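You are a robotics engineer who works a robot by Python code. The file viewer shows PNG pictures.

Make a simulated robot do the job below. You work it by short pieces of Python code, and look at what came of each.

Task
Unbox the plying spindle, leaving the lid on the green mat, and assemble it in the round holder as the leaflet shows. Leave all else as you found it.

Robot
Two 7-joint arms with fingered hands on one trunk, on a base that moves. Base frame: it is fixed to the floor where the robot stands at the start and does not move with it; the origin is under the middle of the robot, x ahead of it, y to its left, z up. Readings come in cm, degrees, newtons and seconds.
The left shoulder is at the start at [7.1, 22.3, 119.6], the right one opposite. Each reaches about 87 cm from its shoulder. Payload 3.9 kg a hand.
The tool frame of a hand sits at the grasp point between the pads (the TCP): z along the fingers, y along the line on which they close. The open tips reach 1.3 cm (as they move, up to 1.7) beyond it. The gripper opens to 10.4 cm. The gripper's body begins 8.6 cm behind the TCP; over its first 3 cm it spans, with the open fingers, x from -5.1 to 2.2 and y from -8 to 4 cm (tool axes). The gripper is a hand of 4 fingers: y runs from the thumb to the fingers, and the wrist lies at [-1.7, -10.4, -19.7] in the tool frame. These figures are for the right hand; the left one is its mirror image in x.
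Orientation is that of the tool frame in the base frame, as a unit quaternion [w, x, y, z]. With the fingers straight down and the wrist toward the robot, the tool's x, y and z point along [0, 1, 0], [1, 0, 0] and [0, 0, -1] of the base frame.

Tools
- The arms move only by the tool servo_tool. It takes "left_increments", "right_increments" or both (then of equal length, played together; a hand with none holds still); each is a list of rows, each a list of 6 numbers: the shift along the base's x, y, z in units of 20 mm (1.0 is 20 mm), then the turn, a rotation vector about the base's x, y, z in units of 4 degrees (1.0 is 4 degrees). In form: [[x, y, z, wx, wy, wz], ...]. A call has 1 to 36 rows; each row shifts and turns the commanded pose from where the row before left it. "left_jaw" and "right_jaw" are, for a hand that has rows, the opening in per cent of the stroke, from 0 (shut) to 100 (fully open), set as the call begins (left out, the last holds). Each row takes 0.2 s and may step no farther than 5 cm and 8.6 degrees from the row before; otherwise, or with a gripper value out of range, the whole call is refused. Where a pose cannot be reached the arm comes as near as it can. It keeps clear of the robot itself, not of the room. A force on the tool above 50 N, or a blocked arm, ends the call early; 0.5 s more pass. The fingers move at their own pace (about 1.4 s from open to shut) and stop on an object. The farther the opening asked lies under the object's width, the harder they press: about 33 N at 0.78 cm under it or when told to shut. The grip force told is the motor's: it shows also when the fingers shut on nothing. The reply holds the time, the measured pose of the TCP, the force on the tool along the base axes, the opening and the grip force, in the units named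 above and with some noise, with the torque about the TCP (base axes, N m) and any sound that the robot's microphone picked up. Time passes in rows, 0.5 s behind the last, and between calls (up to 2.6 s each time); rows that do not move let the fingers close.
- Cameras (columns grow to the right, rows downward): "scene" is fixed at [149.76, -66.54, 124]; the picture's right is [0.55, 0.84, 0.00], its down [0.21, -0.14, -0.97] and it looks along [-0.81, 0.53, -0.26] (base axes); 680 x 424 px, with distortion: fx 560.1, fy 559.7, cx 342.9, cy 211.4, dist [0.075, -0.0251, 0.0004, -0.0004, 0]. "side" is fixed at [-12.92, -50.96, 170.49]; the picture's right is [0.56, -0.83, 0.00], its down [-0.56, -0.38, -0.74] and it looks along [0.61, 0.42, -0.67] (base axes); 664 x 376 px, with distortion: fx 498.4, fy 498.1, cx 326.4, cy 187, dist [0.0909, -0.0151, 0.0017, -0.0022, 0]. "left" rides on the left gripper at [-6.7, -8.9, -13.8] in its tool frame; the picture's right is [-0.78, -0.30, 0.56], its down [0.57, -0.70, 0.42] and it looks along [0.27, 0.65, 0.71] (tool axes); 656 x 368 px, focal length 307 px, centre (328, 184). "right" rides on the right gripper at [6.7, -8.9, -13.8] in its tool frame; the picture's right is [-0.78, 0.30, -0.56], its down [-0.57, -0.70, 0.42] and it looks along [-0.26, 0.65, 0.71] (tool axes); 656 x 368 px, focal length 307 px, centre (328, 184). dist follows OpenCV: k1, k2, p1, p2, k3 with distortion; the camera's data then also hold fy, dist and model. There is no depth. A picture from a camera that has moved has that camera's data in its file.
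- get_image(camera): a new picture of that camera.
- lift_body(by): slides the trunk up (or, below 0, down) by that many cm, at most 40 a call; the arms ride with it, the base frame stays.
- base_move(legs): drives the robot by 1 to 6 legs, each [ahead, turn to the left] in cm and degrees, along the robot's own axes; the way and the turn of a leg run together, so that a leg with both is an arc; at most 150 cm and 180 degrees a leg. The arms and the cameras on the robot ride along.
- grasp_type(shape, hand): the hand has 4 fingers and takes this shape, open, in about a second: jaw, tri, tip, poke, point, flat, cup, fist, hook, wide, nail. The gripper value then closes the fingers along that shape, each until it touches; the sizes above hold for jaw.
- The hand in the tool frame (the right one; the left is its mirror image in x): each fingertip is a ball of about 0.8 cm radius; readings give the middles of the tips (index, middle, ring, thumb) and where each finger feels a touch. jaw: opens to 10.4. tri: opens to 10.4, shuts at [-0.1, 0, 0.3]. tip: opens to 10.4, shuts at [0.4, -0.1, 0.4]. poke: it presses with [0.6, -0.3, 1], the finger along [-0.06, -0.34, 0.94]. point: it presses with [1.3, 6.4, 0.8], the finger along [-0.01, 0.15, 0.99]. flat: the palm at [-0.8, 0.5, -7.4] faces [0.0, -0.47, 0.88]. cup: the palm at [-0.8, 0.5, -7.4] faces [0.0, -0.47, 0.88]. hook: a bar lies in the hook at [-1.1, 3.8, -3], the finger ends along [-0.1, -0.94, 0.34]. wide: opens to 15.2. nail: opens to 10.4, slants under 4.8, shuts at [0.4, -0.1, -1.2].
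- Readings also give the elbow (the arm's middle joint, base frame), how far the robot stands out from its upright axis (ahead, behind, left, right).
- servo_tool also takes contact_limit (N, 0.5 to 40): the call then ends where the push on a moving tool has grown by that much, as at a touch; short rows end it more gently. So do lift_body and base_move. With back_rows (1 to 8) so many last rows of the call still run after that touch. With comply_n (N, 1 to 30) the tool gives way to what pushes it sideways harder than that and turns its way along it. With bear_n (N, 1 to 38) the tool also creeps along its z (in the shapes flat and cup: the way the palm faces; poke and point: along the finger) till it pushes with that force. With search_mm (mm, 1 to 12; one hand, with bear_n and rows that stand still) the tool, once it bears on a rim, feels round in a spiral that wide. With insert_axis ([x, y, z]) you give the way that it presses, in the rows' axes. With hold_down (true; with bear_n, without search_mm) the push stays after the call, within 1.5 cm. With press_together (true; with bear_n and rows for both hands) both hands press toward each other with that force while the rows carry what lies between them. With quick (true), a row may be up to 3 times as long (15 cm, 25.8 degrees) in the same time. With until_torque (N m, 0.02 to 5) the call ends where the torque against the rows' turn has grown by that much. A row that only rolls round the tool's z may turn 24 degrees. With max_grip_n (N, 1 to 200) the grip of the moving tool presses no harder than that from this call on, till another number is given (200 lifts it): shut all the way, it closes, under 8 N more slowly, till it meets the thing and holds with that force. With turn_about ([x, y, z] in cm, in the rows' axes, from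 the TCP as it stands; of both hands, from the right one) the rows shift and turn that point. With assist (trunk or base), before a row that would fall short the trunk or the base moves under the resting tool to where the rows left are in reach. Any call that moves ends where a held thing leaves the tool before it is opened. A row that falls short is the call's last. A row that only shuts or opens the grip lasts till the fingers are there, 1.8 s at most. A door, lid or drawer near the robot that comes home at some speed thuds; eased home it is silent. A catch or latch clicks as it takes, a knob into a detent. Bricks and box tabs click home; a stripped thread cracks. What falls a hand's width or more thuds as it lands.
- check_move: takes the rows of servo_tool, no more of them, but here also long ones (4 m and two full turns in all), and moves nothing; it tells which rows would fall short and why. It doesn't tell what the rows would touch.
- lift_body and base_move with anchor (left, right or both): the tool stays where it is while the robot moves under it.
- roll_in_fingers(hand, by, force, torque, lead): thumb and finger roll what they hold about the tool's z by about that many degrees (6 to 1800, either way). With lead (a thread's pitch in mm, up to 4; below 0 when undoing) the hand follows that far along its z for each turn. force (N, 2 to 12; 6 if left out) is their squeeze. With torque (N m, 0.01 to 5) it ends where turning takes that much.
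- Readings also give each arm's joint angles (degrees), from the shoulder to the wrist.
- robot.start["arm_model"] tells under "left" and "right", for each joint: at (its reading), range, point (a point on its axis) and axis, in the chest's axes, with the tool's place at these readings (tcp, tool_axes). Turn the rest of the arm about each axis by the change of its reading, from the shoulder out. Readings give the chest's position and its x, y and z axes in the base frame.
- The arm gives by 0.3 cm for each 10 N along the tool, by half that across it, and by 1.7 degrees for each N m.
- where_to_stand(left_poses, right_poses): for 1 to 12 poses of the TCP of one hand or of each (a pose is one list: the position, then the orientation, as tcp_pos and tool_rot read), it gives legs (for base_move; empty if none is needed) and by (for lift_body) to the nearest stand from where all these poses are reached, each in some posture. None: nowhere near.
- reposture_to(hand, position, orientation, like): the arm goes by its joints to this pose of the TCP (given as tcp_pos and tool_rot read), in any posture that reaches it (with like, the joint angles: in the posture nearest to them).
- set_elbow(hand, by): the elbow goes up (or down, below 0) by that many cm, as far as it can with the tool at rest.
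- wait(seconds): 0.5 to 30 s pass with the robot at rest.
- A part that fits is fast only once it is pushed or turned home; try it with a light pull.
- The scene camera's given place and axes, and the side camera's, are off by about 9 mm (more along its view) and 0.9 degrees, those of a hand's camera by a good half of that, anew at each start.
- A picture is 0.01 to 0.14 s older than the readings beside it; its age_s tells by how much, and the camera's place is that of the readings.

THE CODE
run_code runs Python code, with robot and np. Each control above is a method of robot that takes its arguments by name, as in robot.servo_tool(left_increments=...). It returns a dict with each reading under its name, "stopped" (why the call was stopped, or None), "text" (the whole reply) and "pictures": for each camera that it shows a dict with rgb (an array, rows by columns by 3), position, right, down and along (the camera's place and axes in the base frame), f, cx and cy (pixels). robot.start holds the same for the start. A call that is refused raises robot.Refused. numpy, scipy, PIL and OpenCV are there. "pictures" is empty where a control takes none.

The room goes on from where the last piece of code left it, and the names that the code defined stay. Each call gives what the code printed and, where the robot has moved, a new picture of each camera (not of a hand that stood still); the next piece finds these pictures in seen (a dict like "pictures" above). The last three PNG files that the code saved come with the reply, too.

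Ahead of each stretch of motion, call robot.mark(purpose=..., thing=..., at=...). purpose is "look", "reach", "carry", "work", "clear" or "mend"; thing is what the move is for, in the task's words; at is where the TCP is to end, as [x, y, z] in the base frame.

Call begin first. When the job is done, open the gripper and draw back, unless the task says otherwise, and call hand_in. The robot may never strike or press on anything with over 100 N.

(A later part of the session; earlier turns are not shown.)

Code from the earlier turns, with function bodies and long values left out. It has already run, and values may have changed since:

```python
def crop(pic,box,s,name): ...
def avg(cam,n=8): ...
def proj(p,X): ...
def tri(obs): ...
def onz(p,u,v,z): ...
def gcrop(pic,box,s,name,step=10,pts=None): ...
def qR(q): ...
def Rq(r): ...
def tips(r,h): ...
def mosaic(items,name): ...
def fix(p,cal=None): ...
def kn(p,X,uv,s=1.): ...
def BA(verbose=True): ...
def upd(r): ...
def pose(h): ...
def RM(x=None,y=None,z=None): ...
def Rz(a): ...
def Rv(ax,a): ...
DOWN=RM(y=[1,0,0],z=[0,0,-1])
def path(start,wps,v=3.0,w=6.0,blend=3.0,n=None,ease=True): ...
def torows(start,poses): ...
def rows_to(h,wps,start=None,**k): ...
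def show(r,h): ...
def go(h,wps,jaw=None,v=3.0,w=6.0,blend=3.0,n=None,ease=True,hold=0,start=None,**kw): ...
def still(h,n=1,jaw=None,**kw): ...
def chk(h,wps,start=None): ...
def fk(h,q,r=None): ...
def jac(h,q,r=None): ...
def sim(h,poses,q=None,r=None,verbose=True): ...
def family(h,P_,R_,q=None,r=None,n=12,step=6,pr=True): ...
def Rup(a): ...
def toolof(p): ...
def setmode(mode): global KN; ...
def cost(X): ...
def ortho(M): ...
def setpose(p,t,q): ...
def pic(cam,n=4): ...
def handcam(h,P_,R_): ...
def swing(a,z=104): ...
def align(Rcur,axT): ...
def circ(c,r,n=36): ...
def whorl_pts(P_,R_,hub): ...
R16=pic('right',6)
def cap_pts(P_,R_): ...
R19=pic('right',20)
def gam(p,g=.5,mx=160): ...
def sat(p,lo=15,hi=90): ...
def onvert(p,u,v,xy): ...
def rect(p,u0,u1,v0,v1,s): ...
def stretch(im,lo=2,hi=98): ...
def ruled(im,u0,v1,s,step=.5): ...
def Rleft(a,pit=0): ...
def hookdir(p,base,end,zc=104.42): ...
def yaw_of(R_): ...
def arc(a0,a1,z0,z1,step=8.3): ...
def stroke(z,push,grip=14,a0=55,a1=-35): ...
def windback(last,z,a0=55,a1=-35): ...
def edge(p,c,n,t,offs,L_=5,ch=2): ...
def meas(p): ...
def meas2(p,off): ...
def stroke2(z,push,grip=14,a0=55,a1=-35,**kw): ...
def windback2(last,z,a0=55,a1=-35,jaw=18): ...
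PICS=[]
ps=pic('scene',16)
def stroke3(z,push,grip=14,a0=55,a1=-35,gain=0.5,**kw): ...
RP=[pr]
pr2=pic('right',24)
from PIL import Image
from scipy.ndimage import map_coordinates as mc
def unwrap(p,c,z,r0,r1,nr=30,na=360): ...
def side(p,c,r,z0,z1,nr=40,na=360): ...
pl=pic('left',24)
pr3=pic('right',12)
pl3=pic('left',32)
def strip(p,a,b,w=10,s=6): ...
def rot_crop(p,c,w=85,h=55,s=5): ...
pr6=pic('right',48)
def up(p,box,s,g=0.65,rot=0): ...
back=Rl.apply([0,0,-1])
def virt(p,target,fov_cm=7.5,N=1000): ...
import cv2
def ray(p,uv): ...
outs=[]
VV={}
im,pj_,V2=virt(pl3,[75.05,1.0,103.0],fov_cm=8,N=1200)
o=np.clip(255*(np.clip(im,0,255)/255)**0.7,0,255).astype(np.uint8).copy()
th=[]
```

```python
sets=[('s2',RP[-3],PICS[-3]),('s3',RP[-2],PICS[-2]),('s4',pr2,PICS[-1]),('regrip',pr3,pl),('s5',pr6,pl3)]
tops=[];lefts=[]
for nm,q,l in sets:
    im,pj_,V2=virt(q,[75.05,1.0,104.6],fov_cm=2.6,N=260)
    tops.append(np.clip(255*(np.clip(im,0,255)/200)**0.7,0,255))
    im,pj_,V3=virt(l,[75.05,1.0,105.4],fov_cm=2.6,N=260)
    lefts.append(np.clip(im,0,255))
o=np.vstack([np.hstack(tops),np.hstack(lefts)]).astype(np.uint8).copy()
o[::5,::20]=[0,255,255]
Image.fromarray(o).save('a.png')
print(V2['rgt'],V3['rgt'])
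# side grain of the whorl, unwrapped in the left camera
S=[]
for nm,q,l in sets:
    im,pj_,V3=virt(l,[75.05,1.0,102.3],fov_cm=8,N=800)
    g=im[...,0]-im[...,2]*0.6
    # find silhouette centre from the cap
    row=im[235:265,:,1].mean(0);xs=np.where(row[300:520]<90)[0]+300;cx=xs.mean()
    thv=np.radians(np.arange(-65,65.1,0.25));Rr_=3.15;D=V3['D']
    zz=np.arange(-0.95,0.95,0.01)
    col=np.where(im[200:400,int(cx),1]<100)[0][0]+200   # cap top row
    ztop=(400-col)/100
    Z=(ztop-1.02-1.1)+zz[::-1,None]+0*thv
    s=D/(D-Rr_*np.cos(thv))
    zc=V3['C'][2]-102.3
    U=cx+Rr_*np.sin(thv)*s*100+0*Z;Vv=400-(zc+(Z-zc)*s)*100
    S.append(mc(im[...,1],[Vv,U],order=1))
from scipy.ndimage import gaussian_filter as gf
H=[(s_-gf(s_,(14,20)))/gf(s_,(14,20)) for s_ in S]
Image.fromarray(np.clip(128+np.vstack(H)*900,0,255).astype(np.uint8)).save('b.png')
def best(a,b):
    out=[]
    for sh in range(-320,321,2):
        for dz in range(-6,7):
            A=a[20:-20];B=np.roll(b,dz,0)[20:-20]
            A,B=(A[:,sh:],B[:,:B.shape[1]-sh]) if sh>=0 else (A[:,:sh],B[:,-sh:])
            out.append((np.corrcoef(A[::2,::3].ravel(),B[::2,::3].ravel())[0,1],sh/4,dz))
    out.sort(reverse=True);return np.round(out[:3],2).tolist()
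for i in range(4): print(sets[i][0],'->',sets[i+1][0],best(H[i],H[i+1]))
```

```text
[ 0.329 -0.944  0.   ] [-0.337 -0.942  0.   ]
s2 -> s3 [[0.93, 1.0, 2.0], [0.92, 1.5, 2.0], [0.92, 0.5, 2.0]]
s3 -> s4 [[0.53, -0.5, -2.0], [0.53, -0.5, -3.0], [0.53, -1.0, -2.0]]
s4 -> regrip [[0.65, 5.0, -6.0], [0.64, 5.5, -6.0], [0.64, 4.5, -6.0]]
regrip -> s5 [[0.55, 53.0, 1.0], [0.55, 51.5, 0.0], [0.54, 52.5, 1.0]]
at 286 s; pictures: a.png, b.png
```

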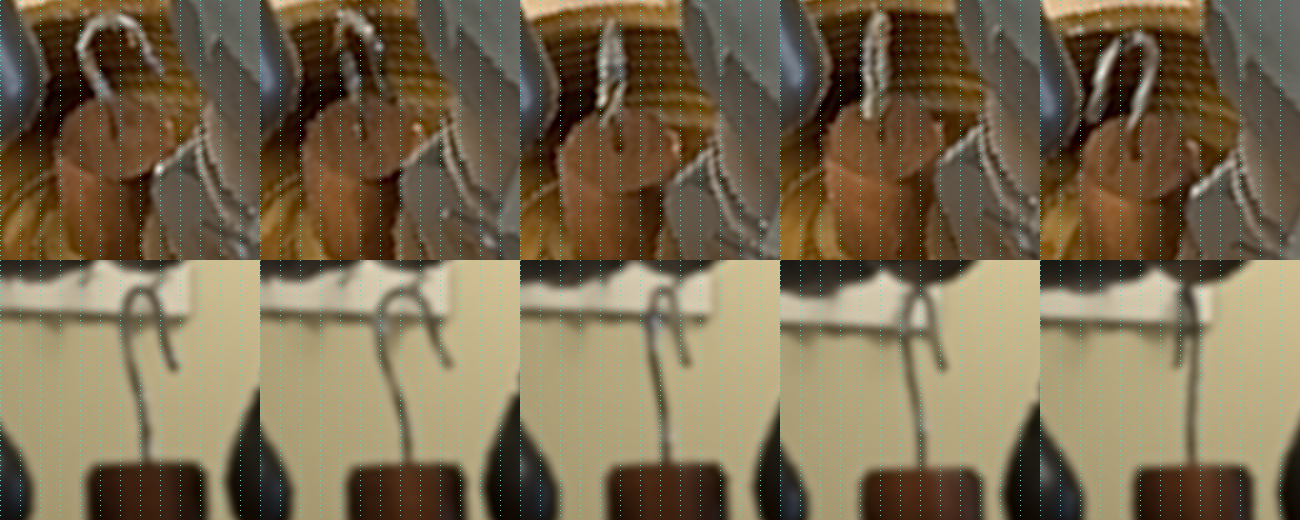

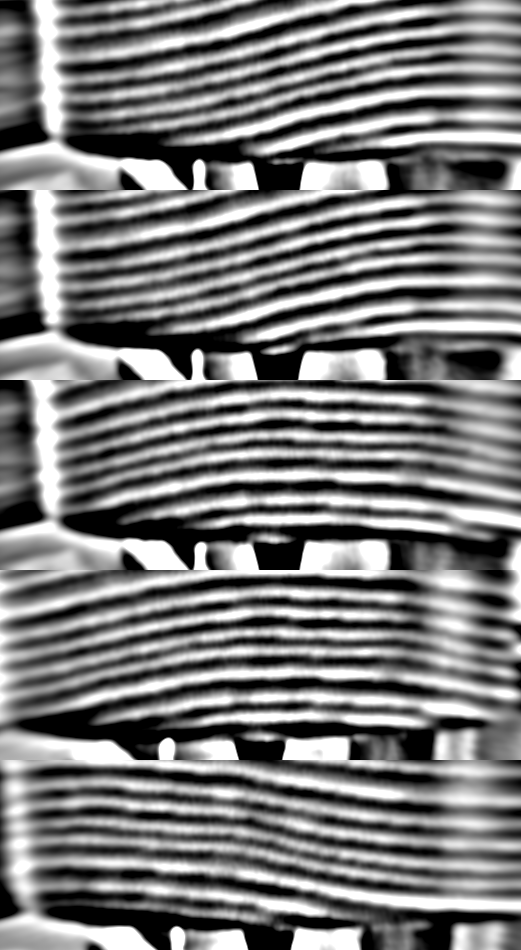

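```python
robot.mark(purpose='clear',thing='plying spindle',at=[64.0,-12.0,113.0])
Pl,Rl=pose('left');Pr,Rr=pose('right')
Pl0=Pl+0.4*back   # the arm springs back by about this much when the fingers open
LP=[(Pl0,Rl),(Pl0,Rl)]+path((Pl0,Rl),[(Pl0+5*back,Rl),(np.array([65.5,9.5,100.0]),Rz(10)*Rl)],v=2.2,n=10)
RPth=path((Pr,Rr),[(Pr+[0,0,5.5],Rr),(np.array([64.0,-12.0,113.0]),Rz(45)*DOWN)],v=2.5,blend=2.0,n=12)
lr=torows((Pl0,Rl),LP);rr=torows((Pr,Rr),RPth)
print([p.round(1).tolist() for p,_ in RPth]);print([p.round(1).tolist() for p,_ in LP])
k=4
r=upd(robot.servo_tool(left_increments=lr[:k],right_increments=rr[:k],left_jaw=100,right_jaw=22));show(r,'left');show(r,'right')
if not r['stopped']:
    r=upd(robot.servo_tool(left_increments=lr[k:],right_increments=rr[k:],right_jaw=100));show(r,'left');show(r,'right')
```

```text
[[75.2, 0.8, 105.0], [75.2, 0.8, 106.5], [75.0, 0.7, 108.6], [74.2, -0.3, 109.9], [72.8, -1.9, 110.4], [71.4, -3.6, 110.8], [69.9, -5.2, 111.3], [68.4, -6.9, 111.7], [66.9, -8.6, 112.1], [65.5, -10.3, 112.6], [64.5, -11.4, 112.9], [64.0, -12.0, 113.0]]
[[75.2, 0.4, 97.1], [75.2, 0.4, 97.1], [74.9, 0.9, 97.1], [74.2, 1.8, 97.1], [73.2, 3.2, 97.2], [72.0, 4.4, 97.4], [70.8, 5.6, 97.8], [69.5, 6.6, 98.3], [68.2, 7.5, 98.9], [66.8, 8.5, 99.4], [65.9, 9.2, 99.8], [65.5, 9.5, 100.0]]
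t 289.1 stopped: None {'tcp_pos': [74.15, 2.23, 96.92], 'tool_rot': [0.629, 0.327, 0.625, -0.327], 'wrist_force': [0.2, 0.8, -0.2], 'ft_torque': [-0.01, 0.01, -0.01], 'grip_width': 9.51, 'finger_force': 0.1, 'joint angles': [21.7, -5.5, -11.9, 73.5, -15.8, -4.6, 105.9], 'elbow': [20.2, 18.06, 93.8]}
  extra {"left joints allow a turn about the tool's z of": [10.0, -160.0], "right joints allow a turn about the tool's z of": [100.0, -10.0], 'stops so far': 1}
t 289.1 stopped: None {'tcp_pos': [74.29, -0.09, 109.78], 'tool_rot': [0.0, 0.308, 0.952, 0.0], 'wrist_force': [-0.6, 0.6, -0.7], 'ft_torque': [0.01, -0.01, -0.03], 'grip_width': 2.44, 'finger_force': 0.1, 'joint angles': [80.7, 17.2, -30.1, 48.9, 64.6, -78.6, -18.5], 'elbow': [37.94, -21.02, 118.8]}
  extra {"left joints allow a turn about the tool's z of": [10.0, -160.0], "right joints allow a turn about the tool's z of": [100.0, -10.0], 'stops so far': 1}
t 291.2 stopped: None {'tcp_pos': [65.5, 9.9, 99.83], 'tool_rot': [0.654, 0.273, 0.652, -0.268], 'wrist_force': [0.8, 0.3, -0.4], 'ft_torque': [-0.01, -0.02, 0.02], 'grip_width': 9.53, 'finger_force': 0.0, 'joint angles': [1.9, -1.4, -15.5, 99.4, -36.6, -14.0, 124.7], 'elbow': [10.86, 20.82, 90.91]}
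  extra {"left joints allow a turn about the tool's z of": [10.0, -140.0], "right joints allow a turn about the tool's z of": [160.0, -80.0], 'stops so far': 1}
t 291.2 stopped: None {'tcp_pos': [63.97, -11.97, 112.89], 'tool_rot': [0.004, 0.383, 0.924, -0.001], 'wrist_force': [0.6, -0.2, 0.8], 'ft_torque': [0.0, 0.01, 0.01], 'grip_width': 9.65, 'finger_force': 0.0, 'joint angles': [57.2, 36.4, -18.7, 96.8, 62.9, -94.2, 2.0], 'elbow': [33.56, -33.94, 111.12]}
  extra {"left joints allow a turn about the tool's z of": [10.0, -140.0], "right joints allow a turn about the tool's z of": [160.0, -80.0], 'stops so far': 1}
at 291 s; pictures: scene, right, left, side
```

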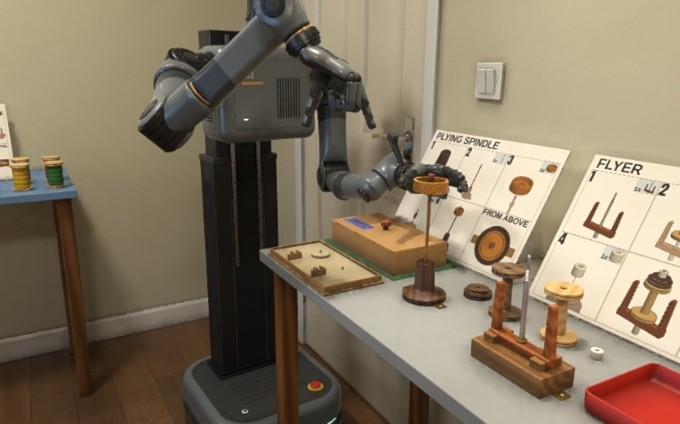

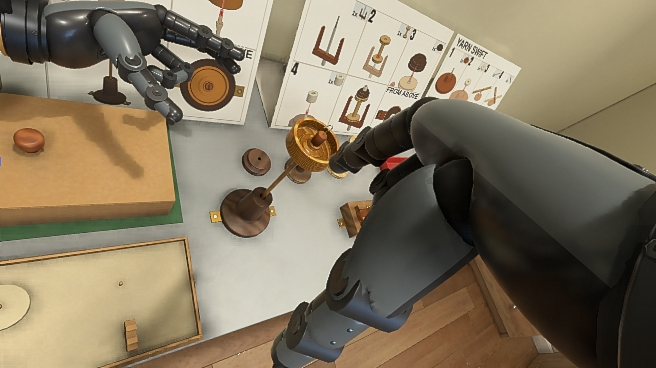

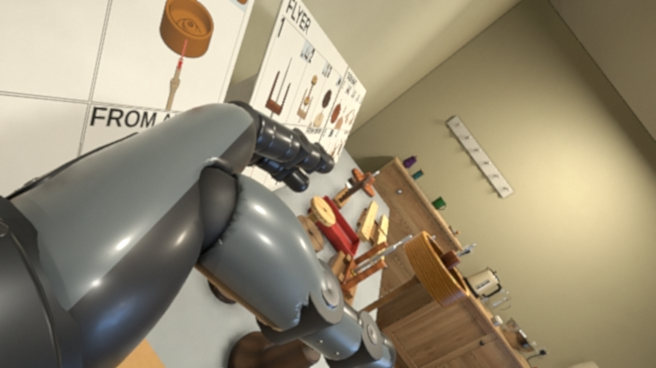

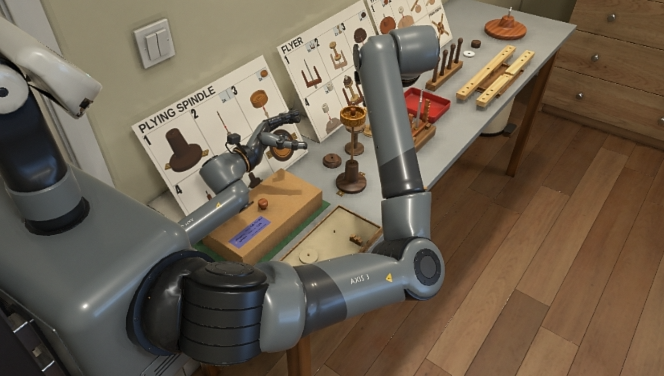

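```python
sF=pic('scene',16);dF=pic('side',16);rF=pic('right',16);lF=pic('left',16)
s0=robot.start['pictures']['scene']['rgb'].astype(float);d0=robot.start['pictures']['side']['rgb'].astype(float)
Image.fromarray(np.clip(np.vstack([np.hstack([s0,sF['rgb']]),np.hstack([np.pad(d0,((0,0),(0,16),(0,0))),np.pad(dF['rgb'],((0,0),(0,16),(0,0)))])]),0,255).astype(np.uint8)).save('a.png')
mosaic([(sF,(395,150,470,315),4,20),(gam(rF,0.8,255),(200,100,360,250),4.4,20)],'b.png')
print(proj(fix(sF),[75.1,0.8,104.0]),proj(fix(sF),[75.1,0.8,103.0]))
mosaic([(ps,(408,155,452,200),10,10),(sF,(408,155,452,200),10,10),(gam(lF,0.7,255),(390,215,490,315),4.5,20)],'c.png')
```

```text
[429.977 173.772] [429.714 179.171]
at 296 s; pictures: a.png, b.png, c.png
```

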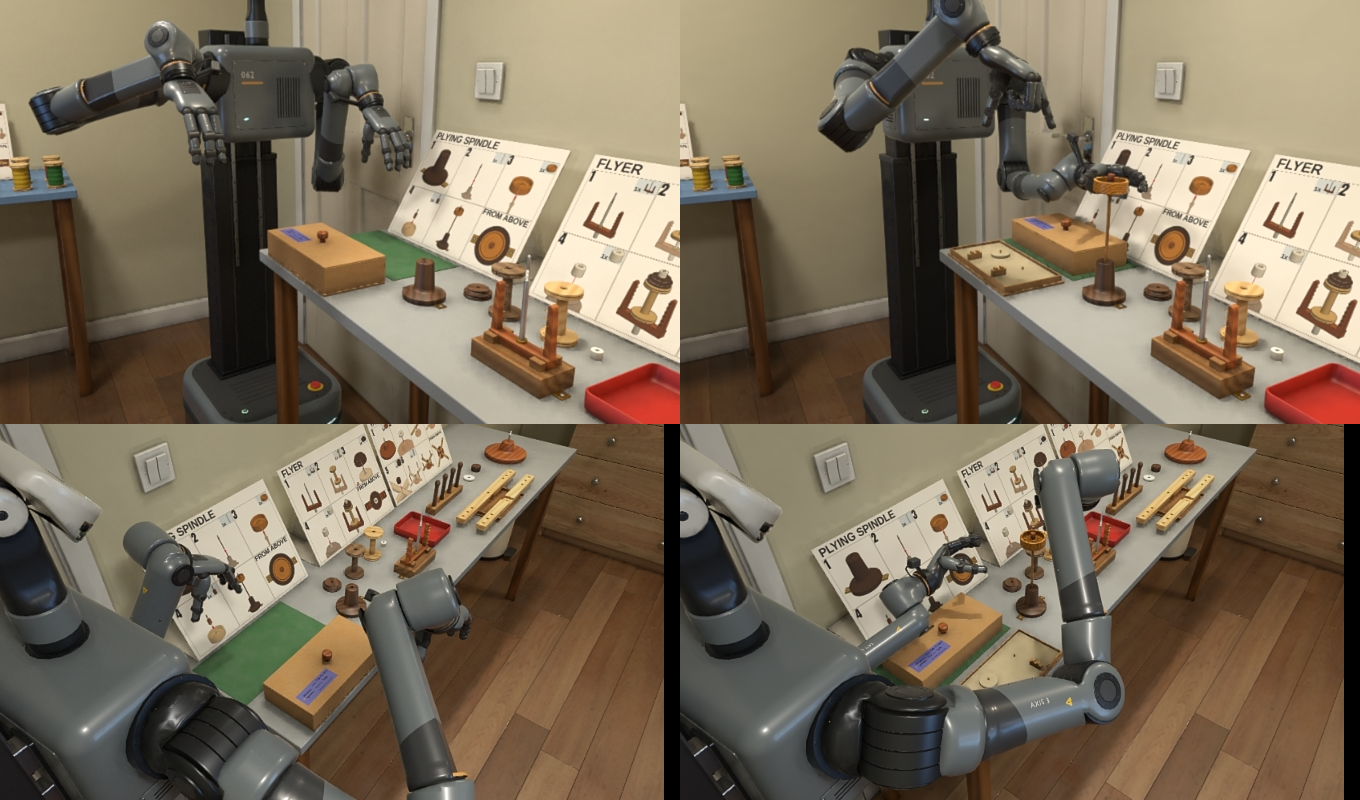

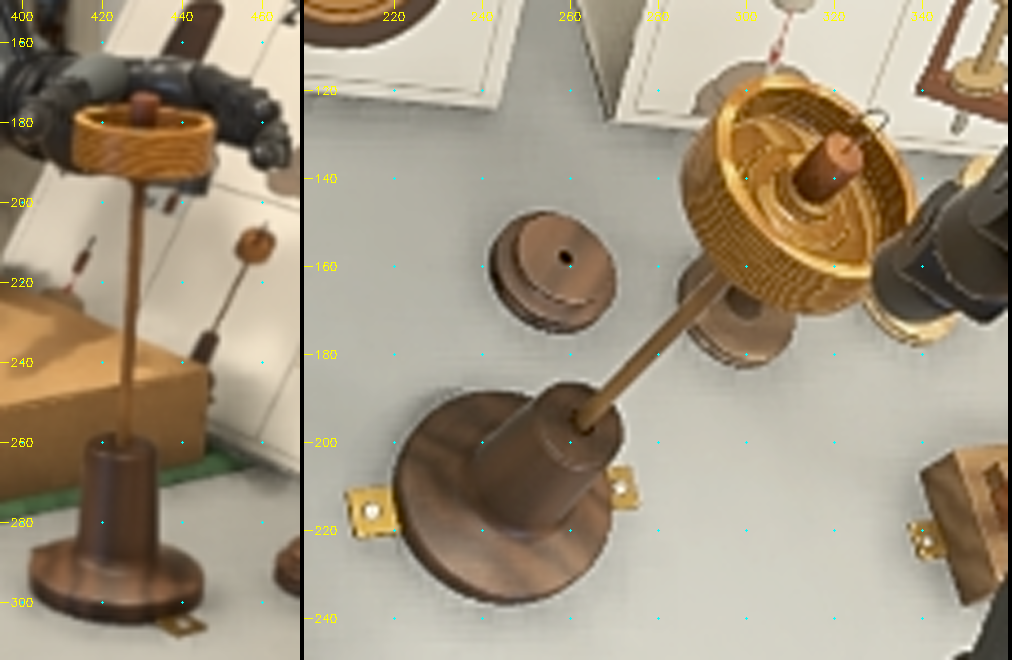

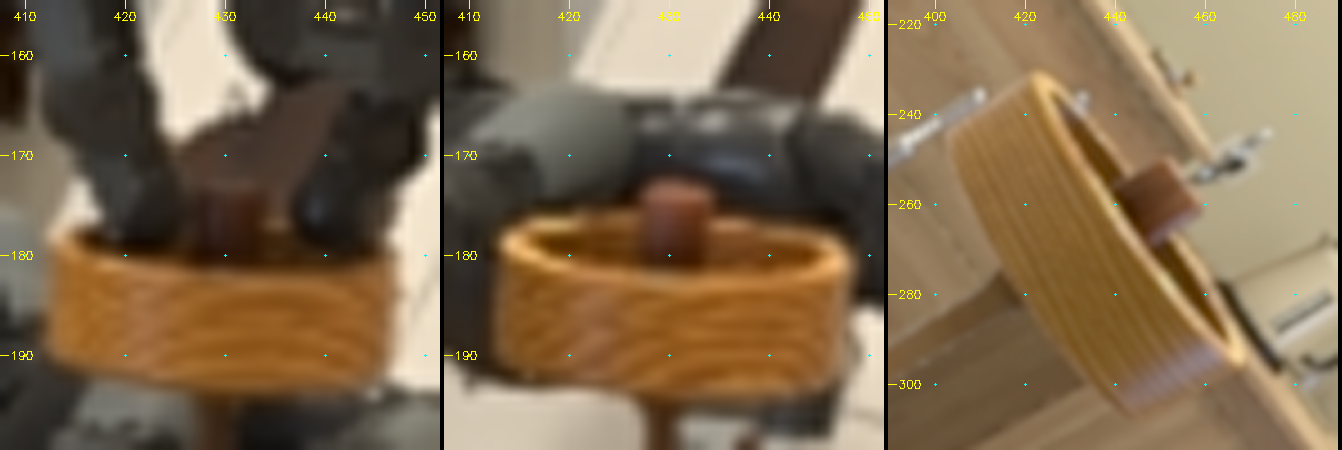

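Request:
hand_in()

```text
Handed in.
```

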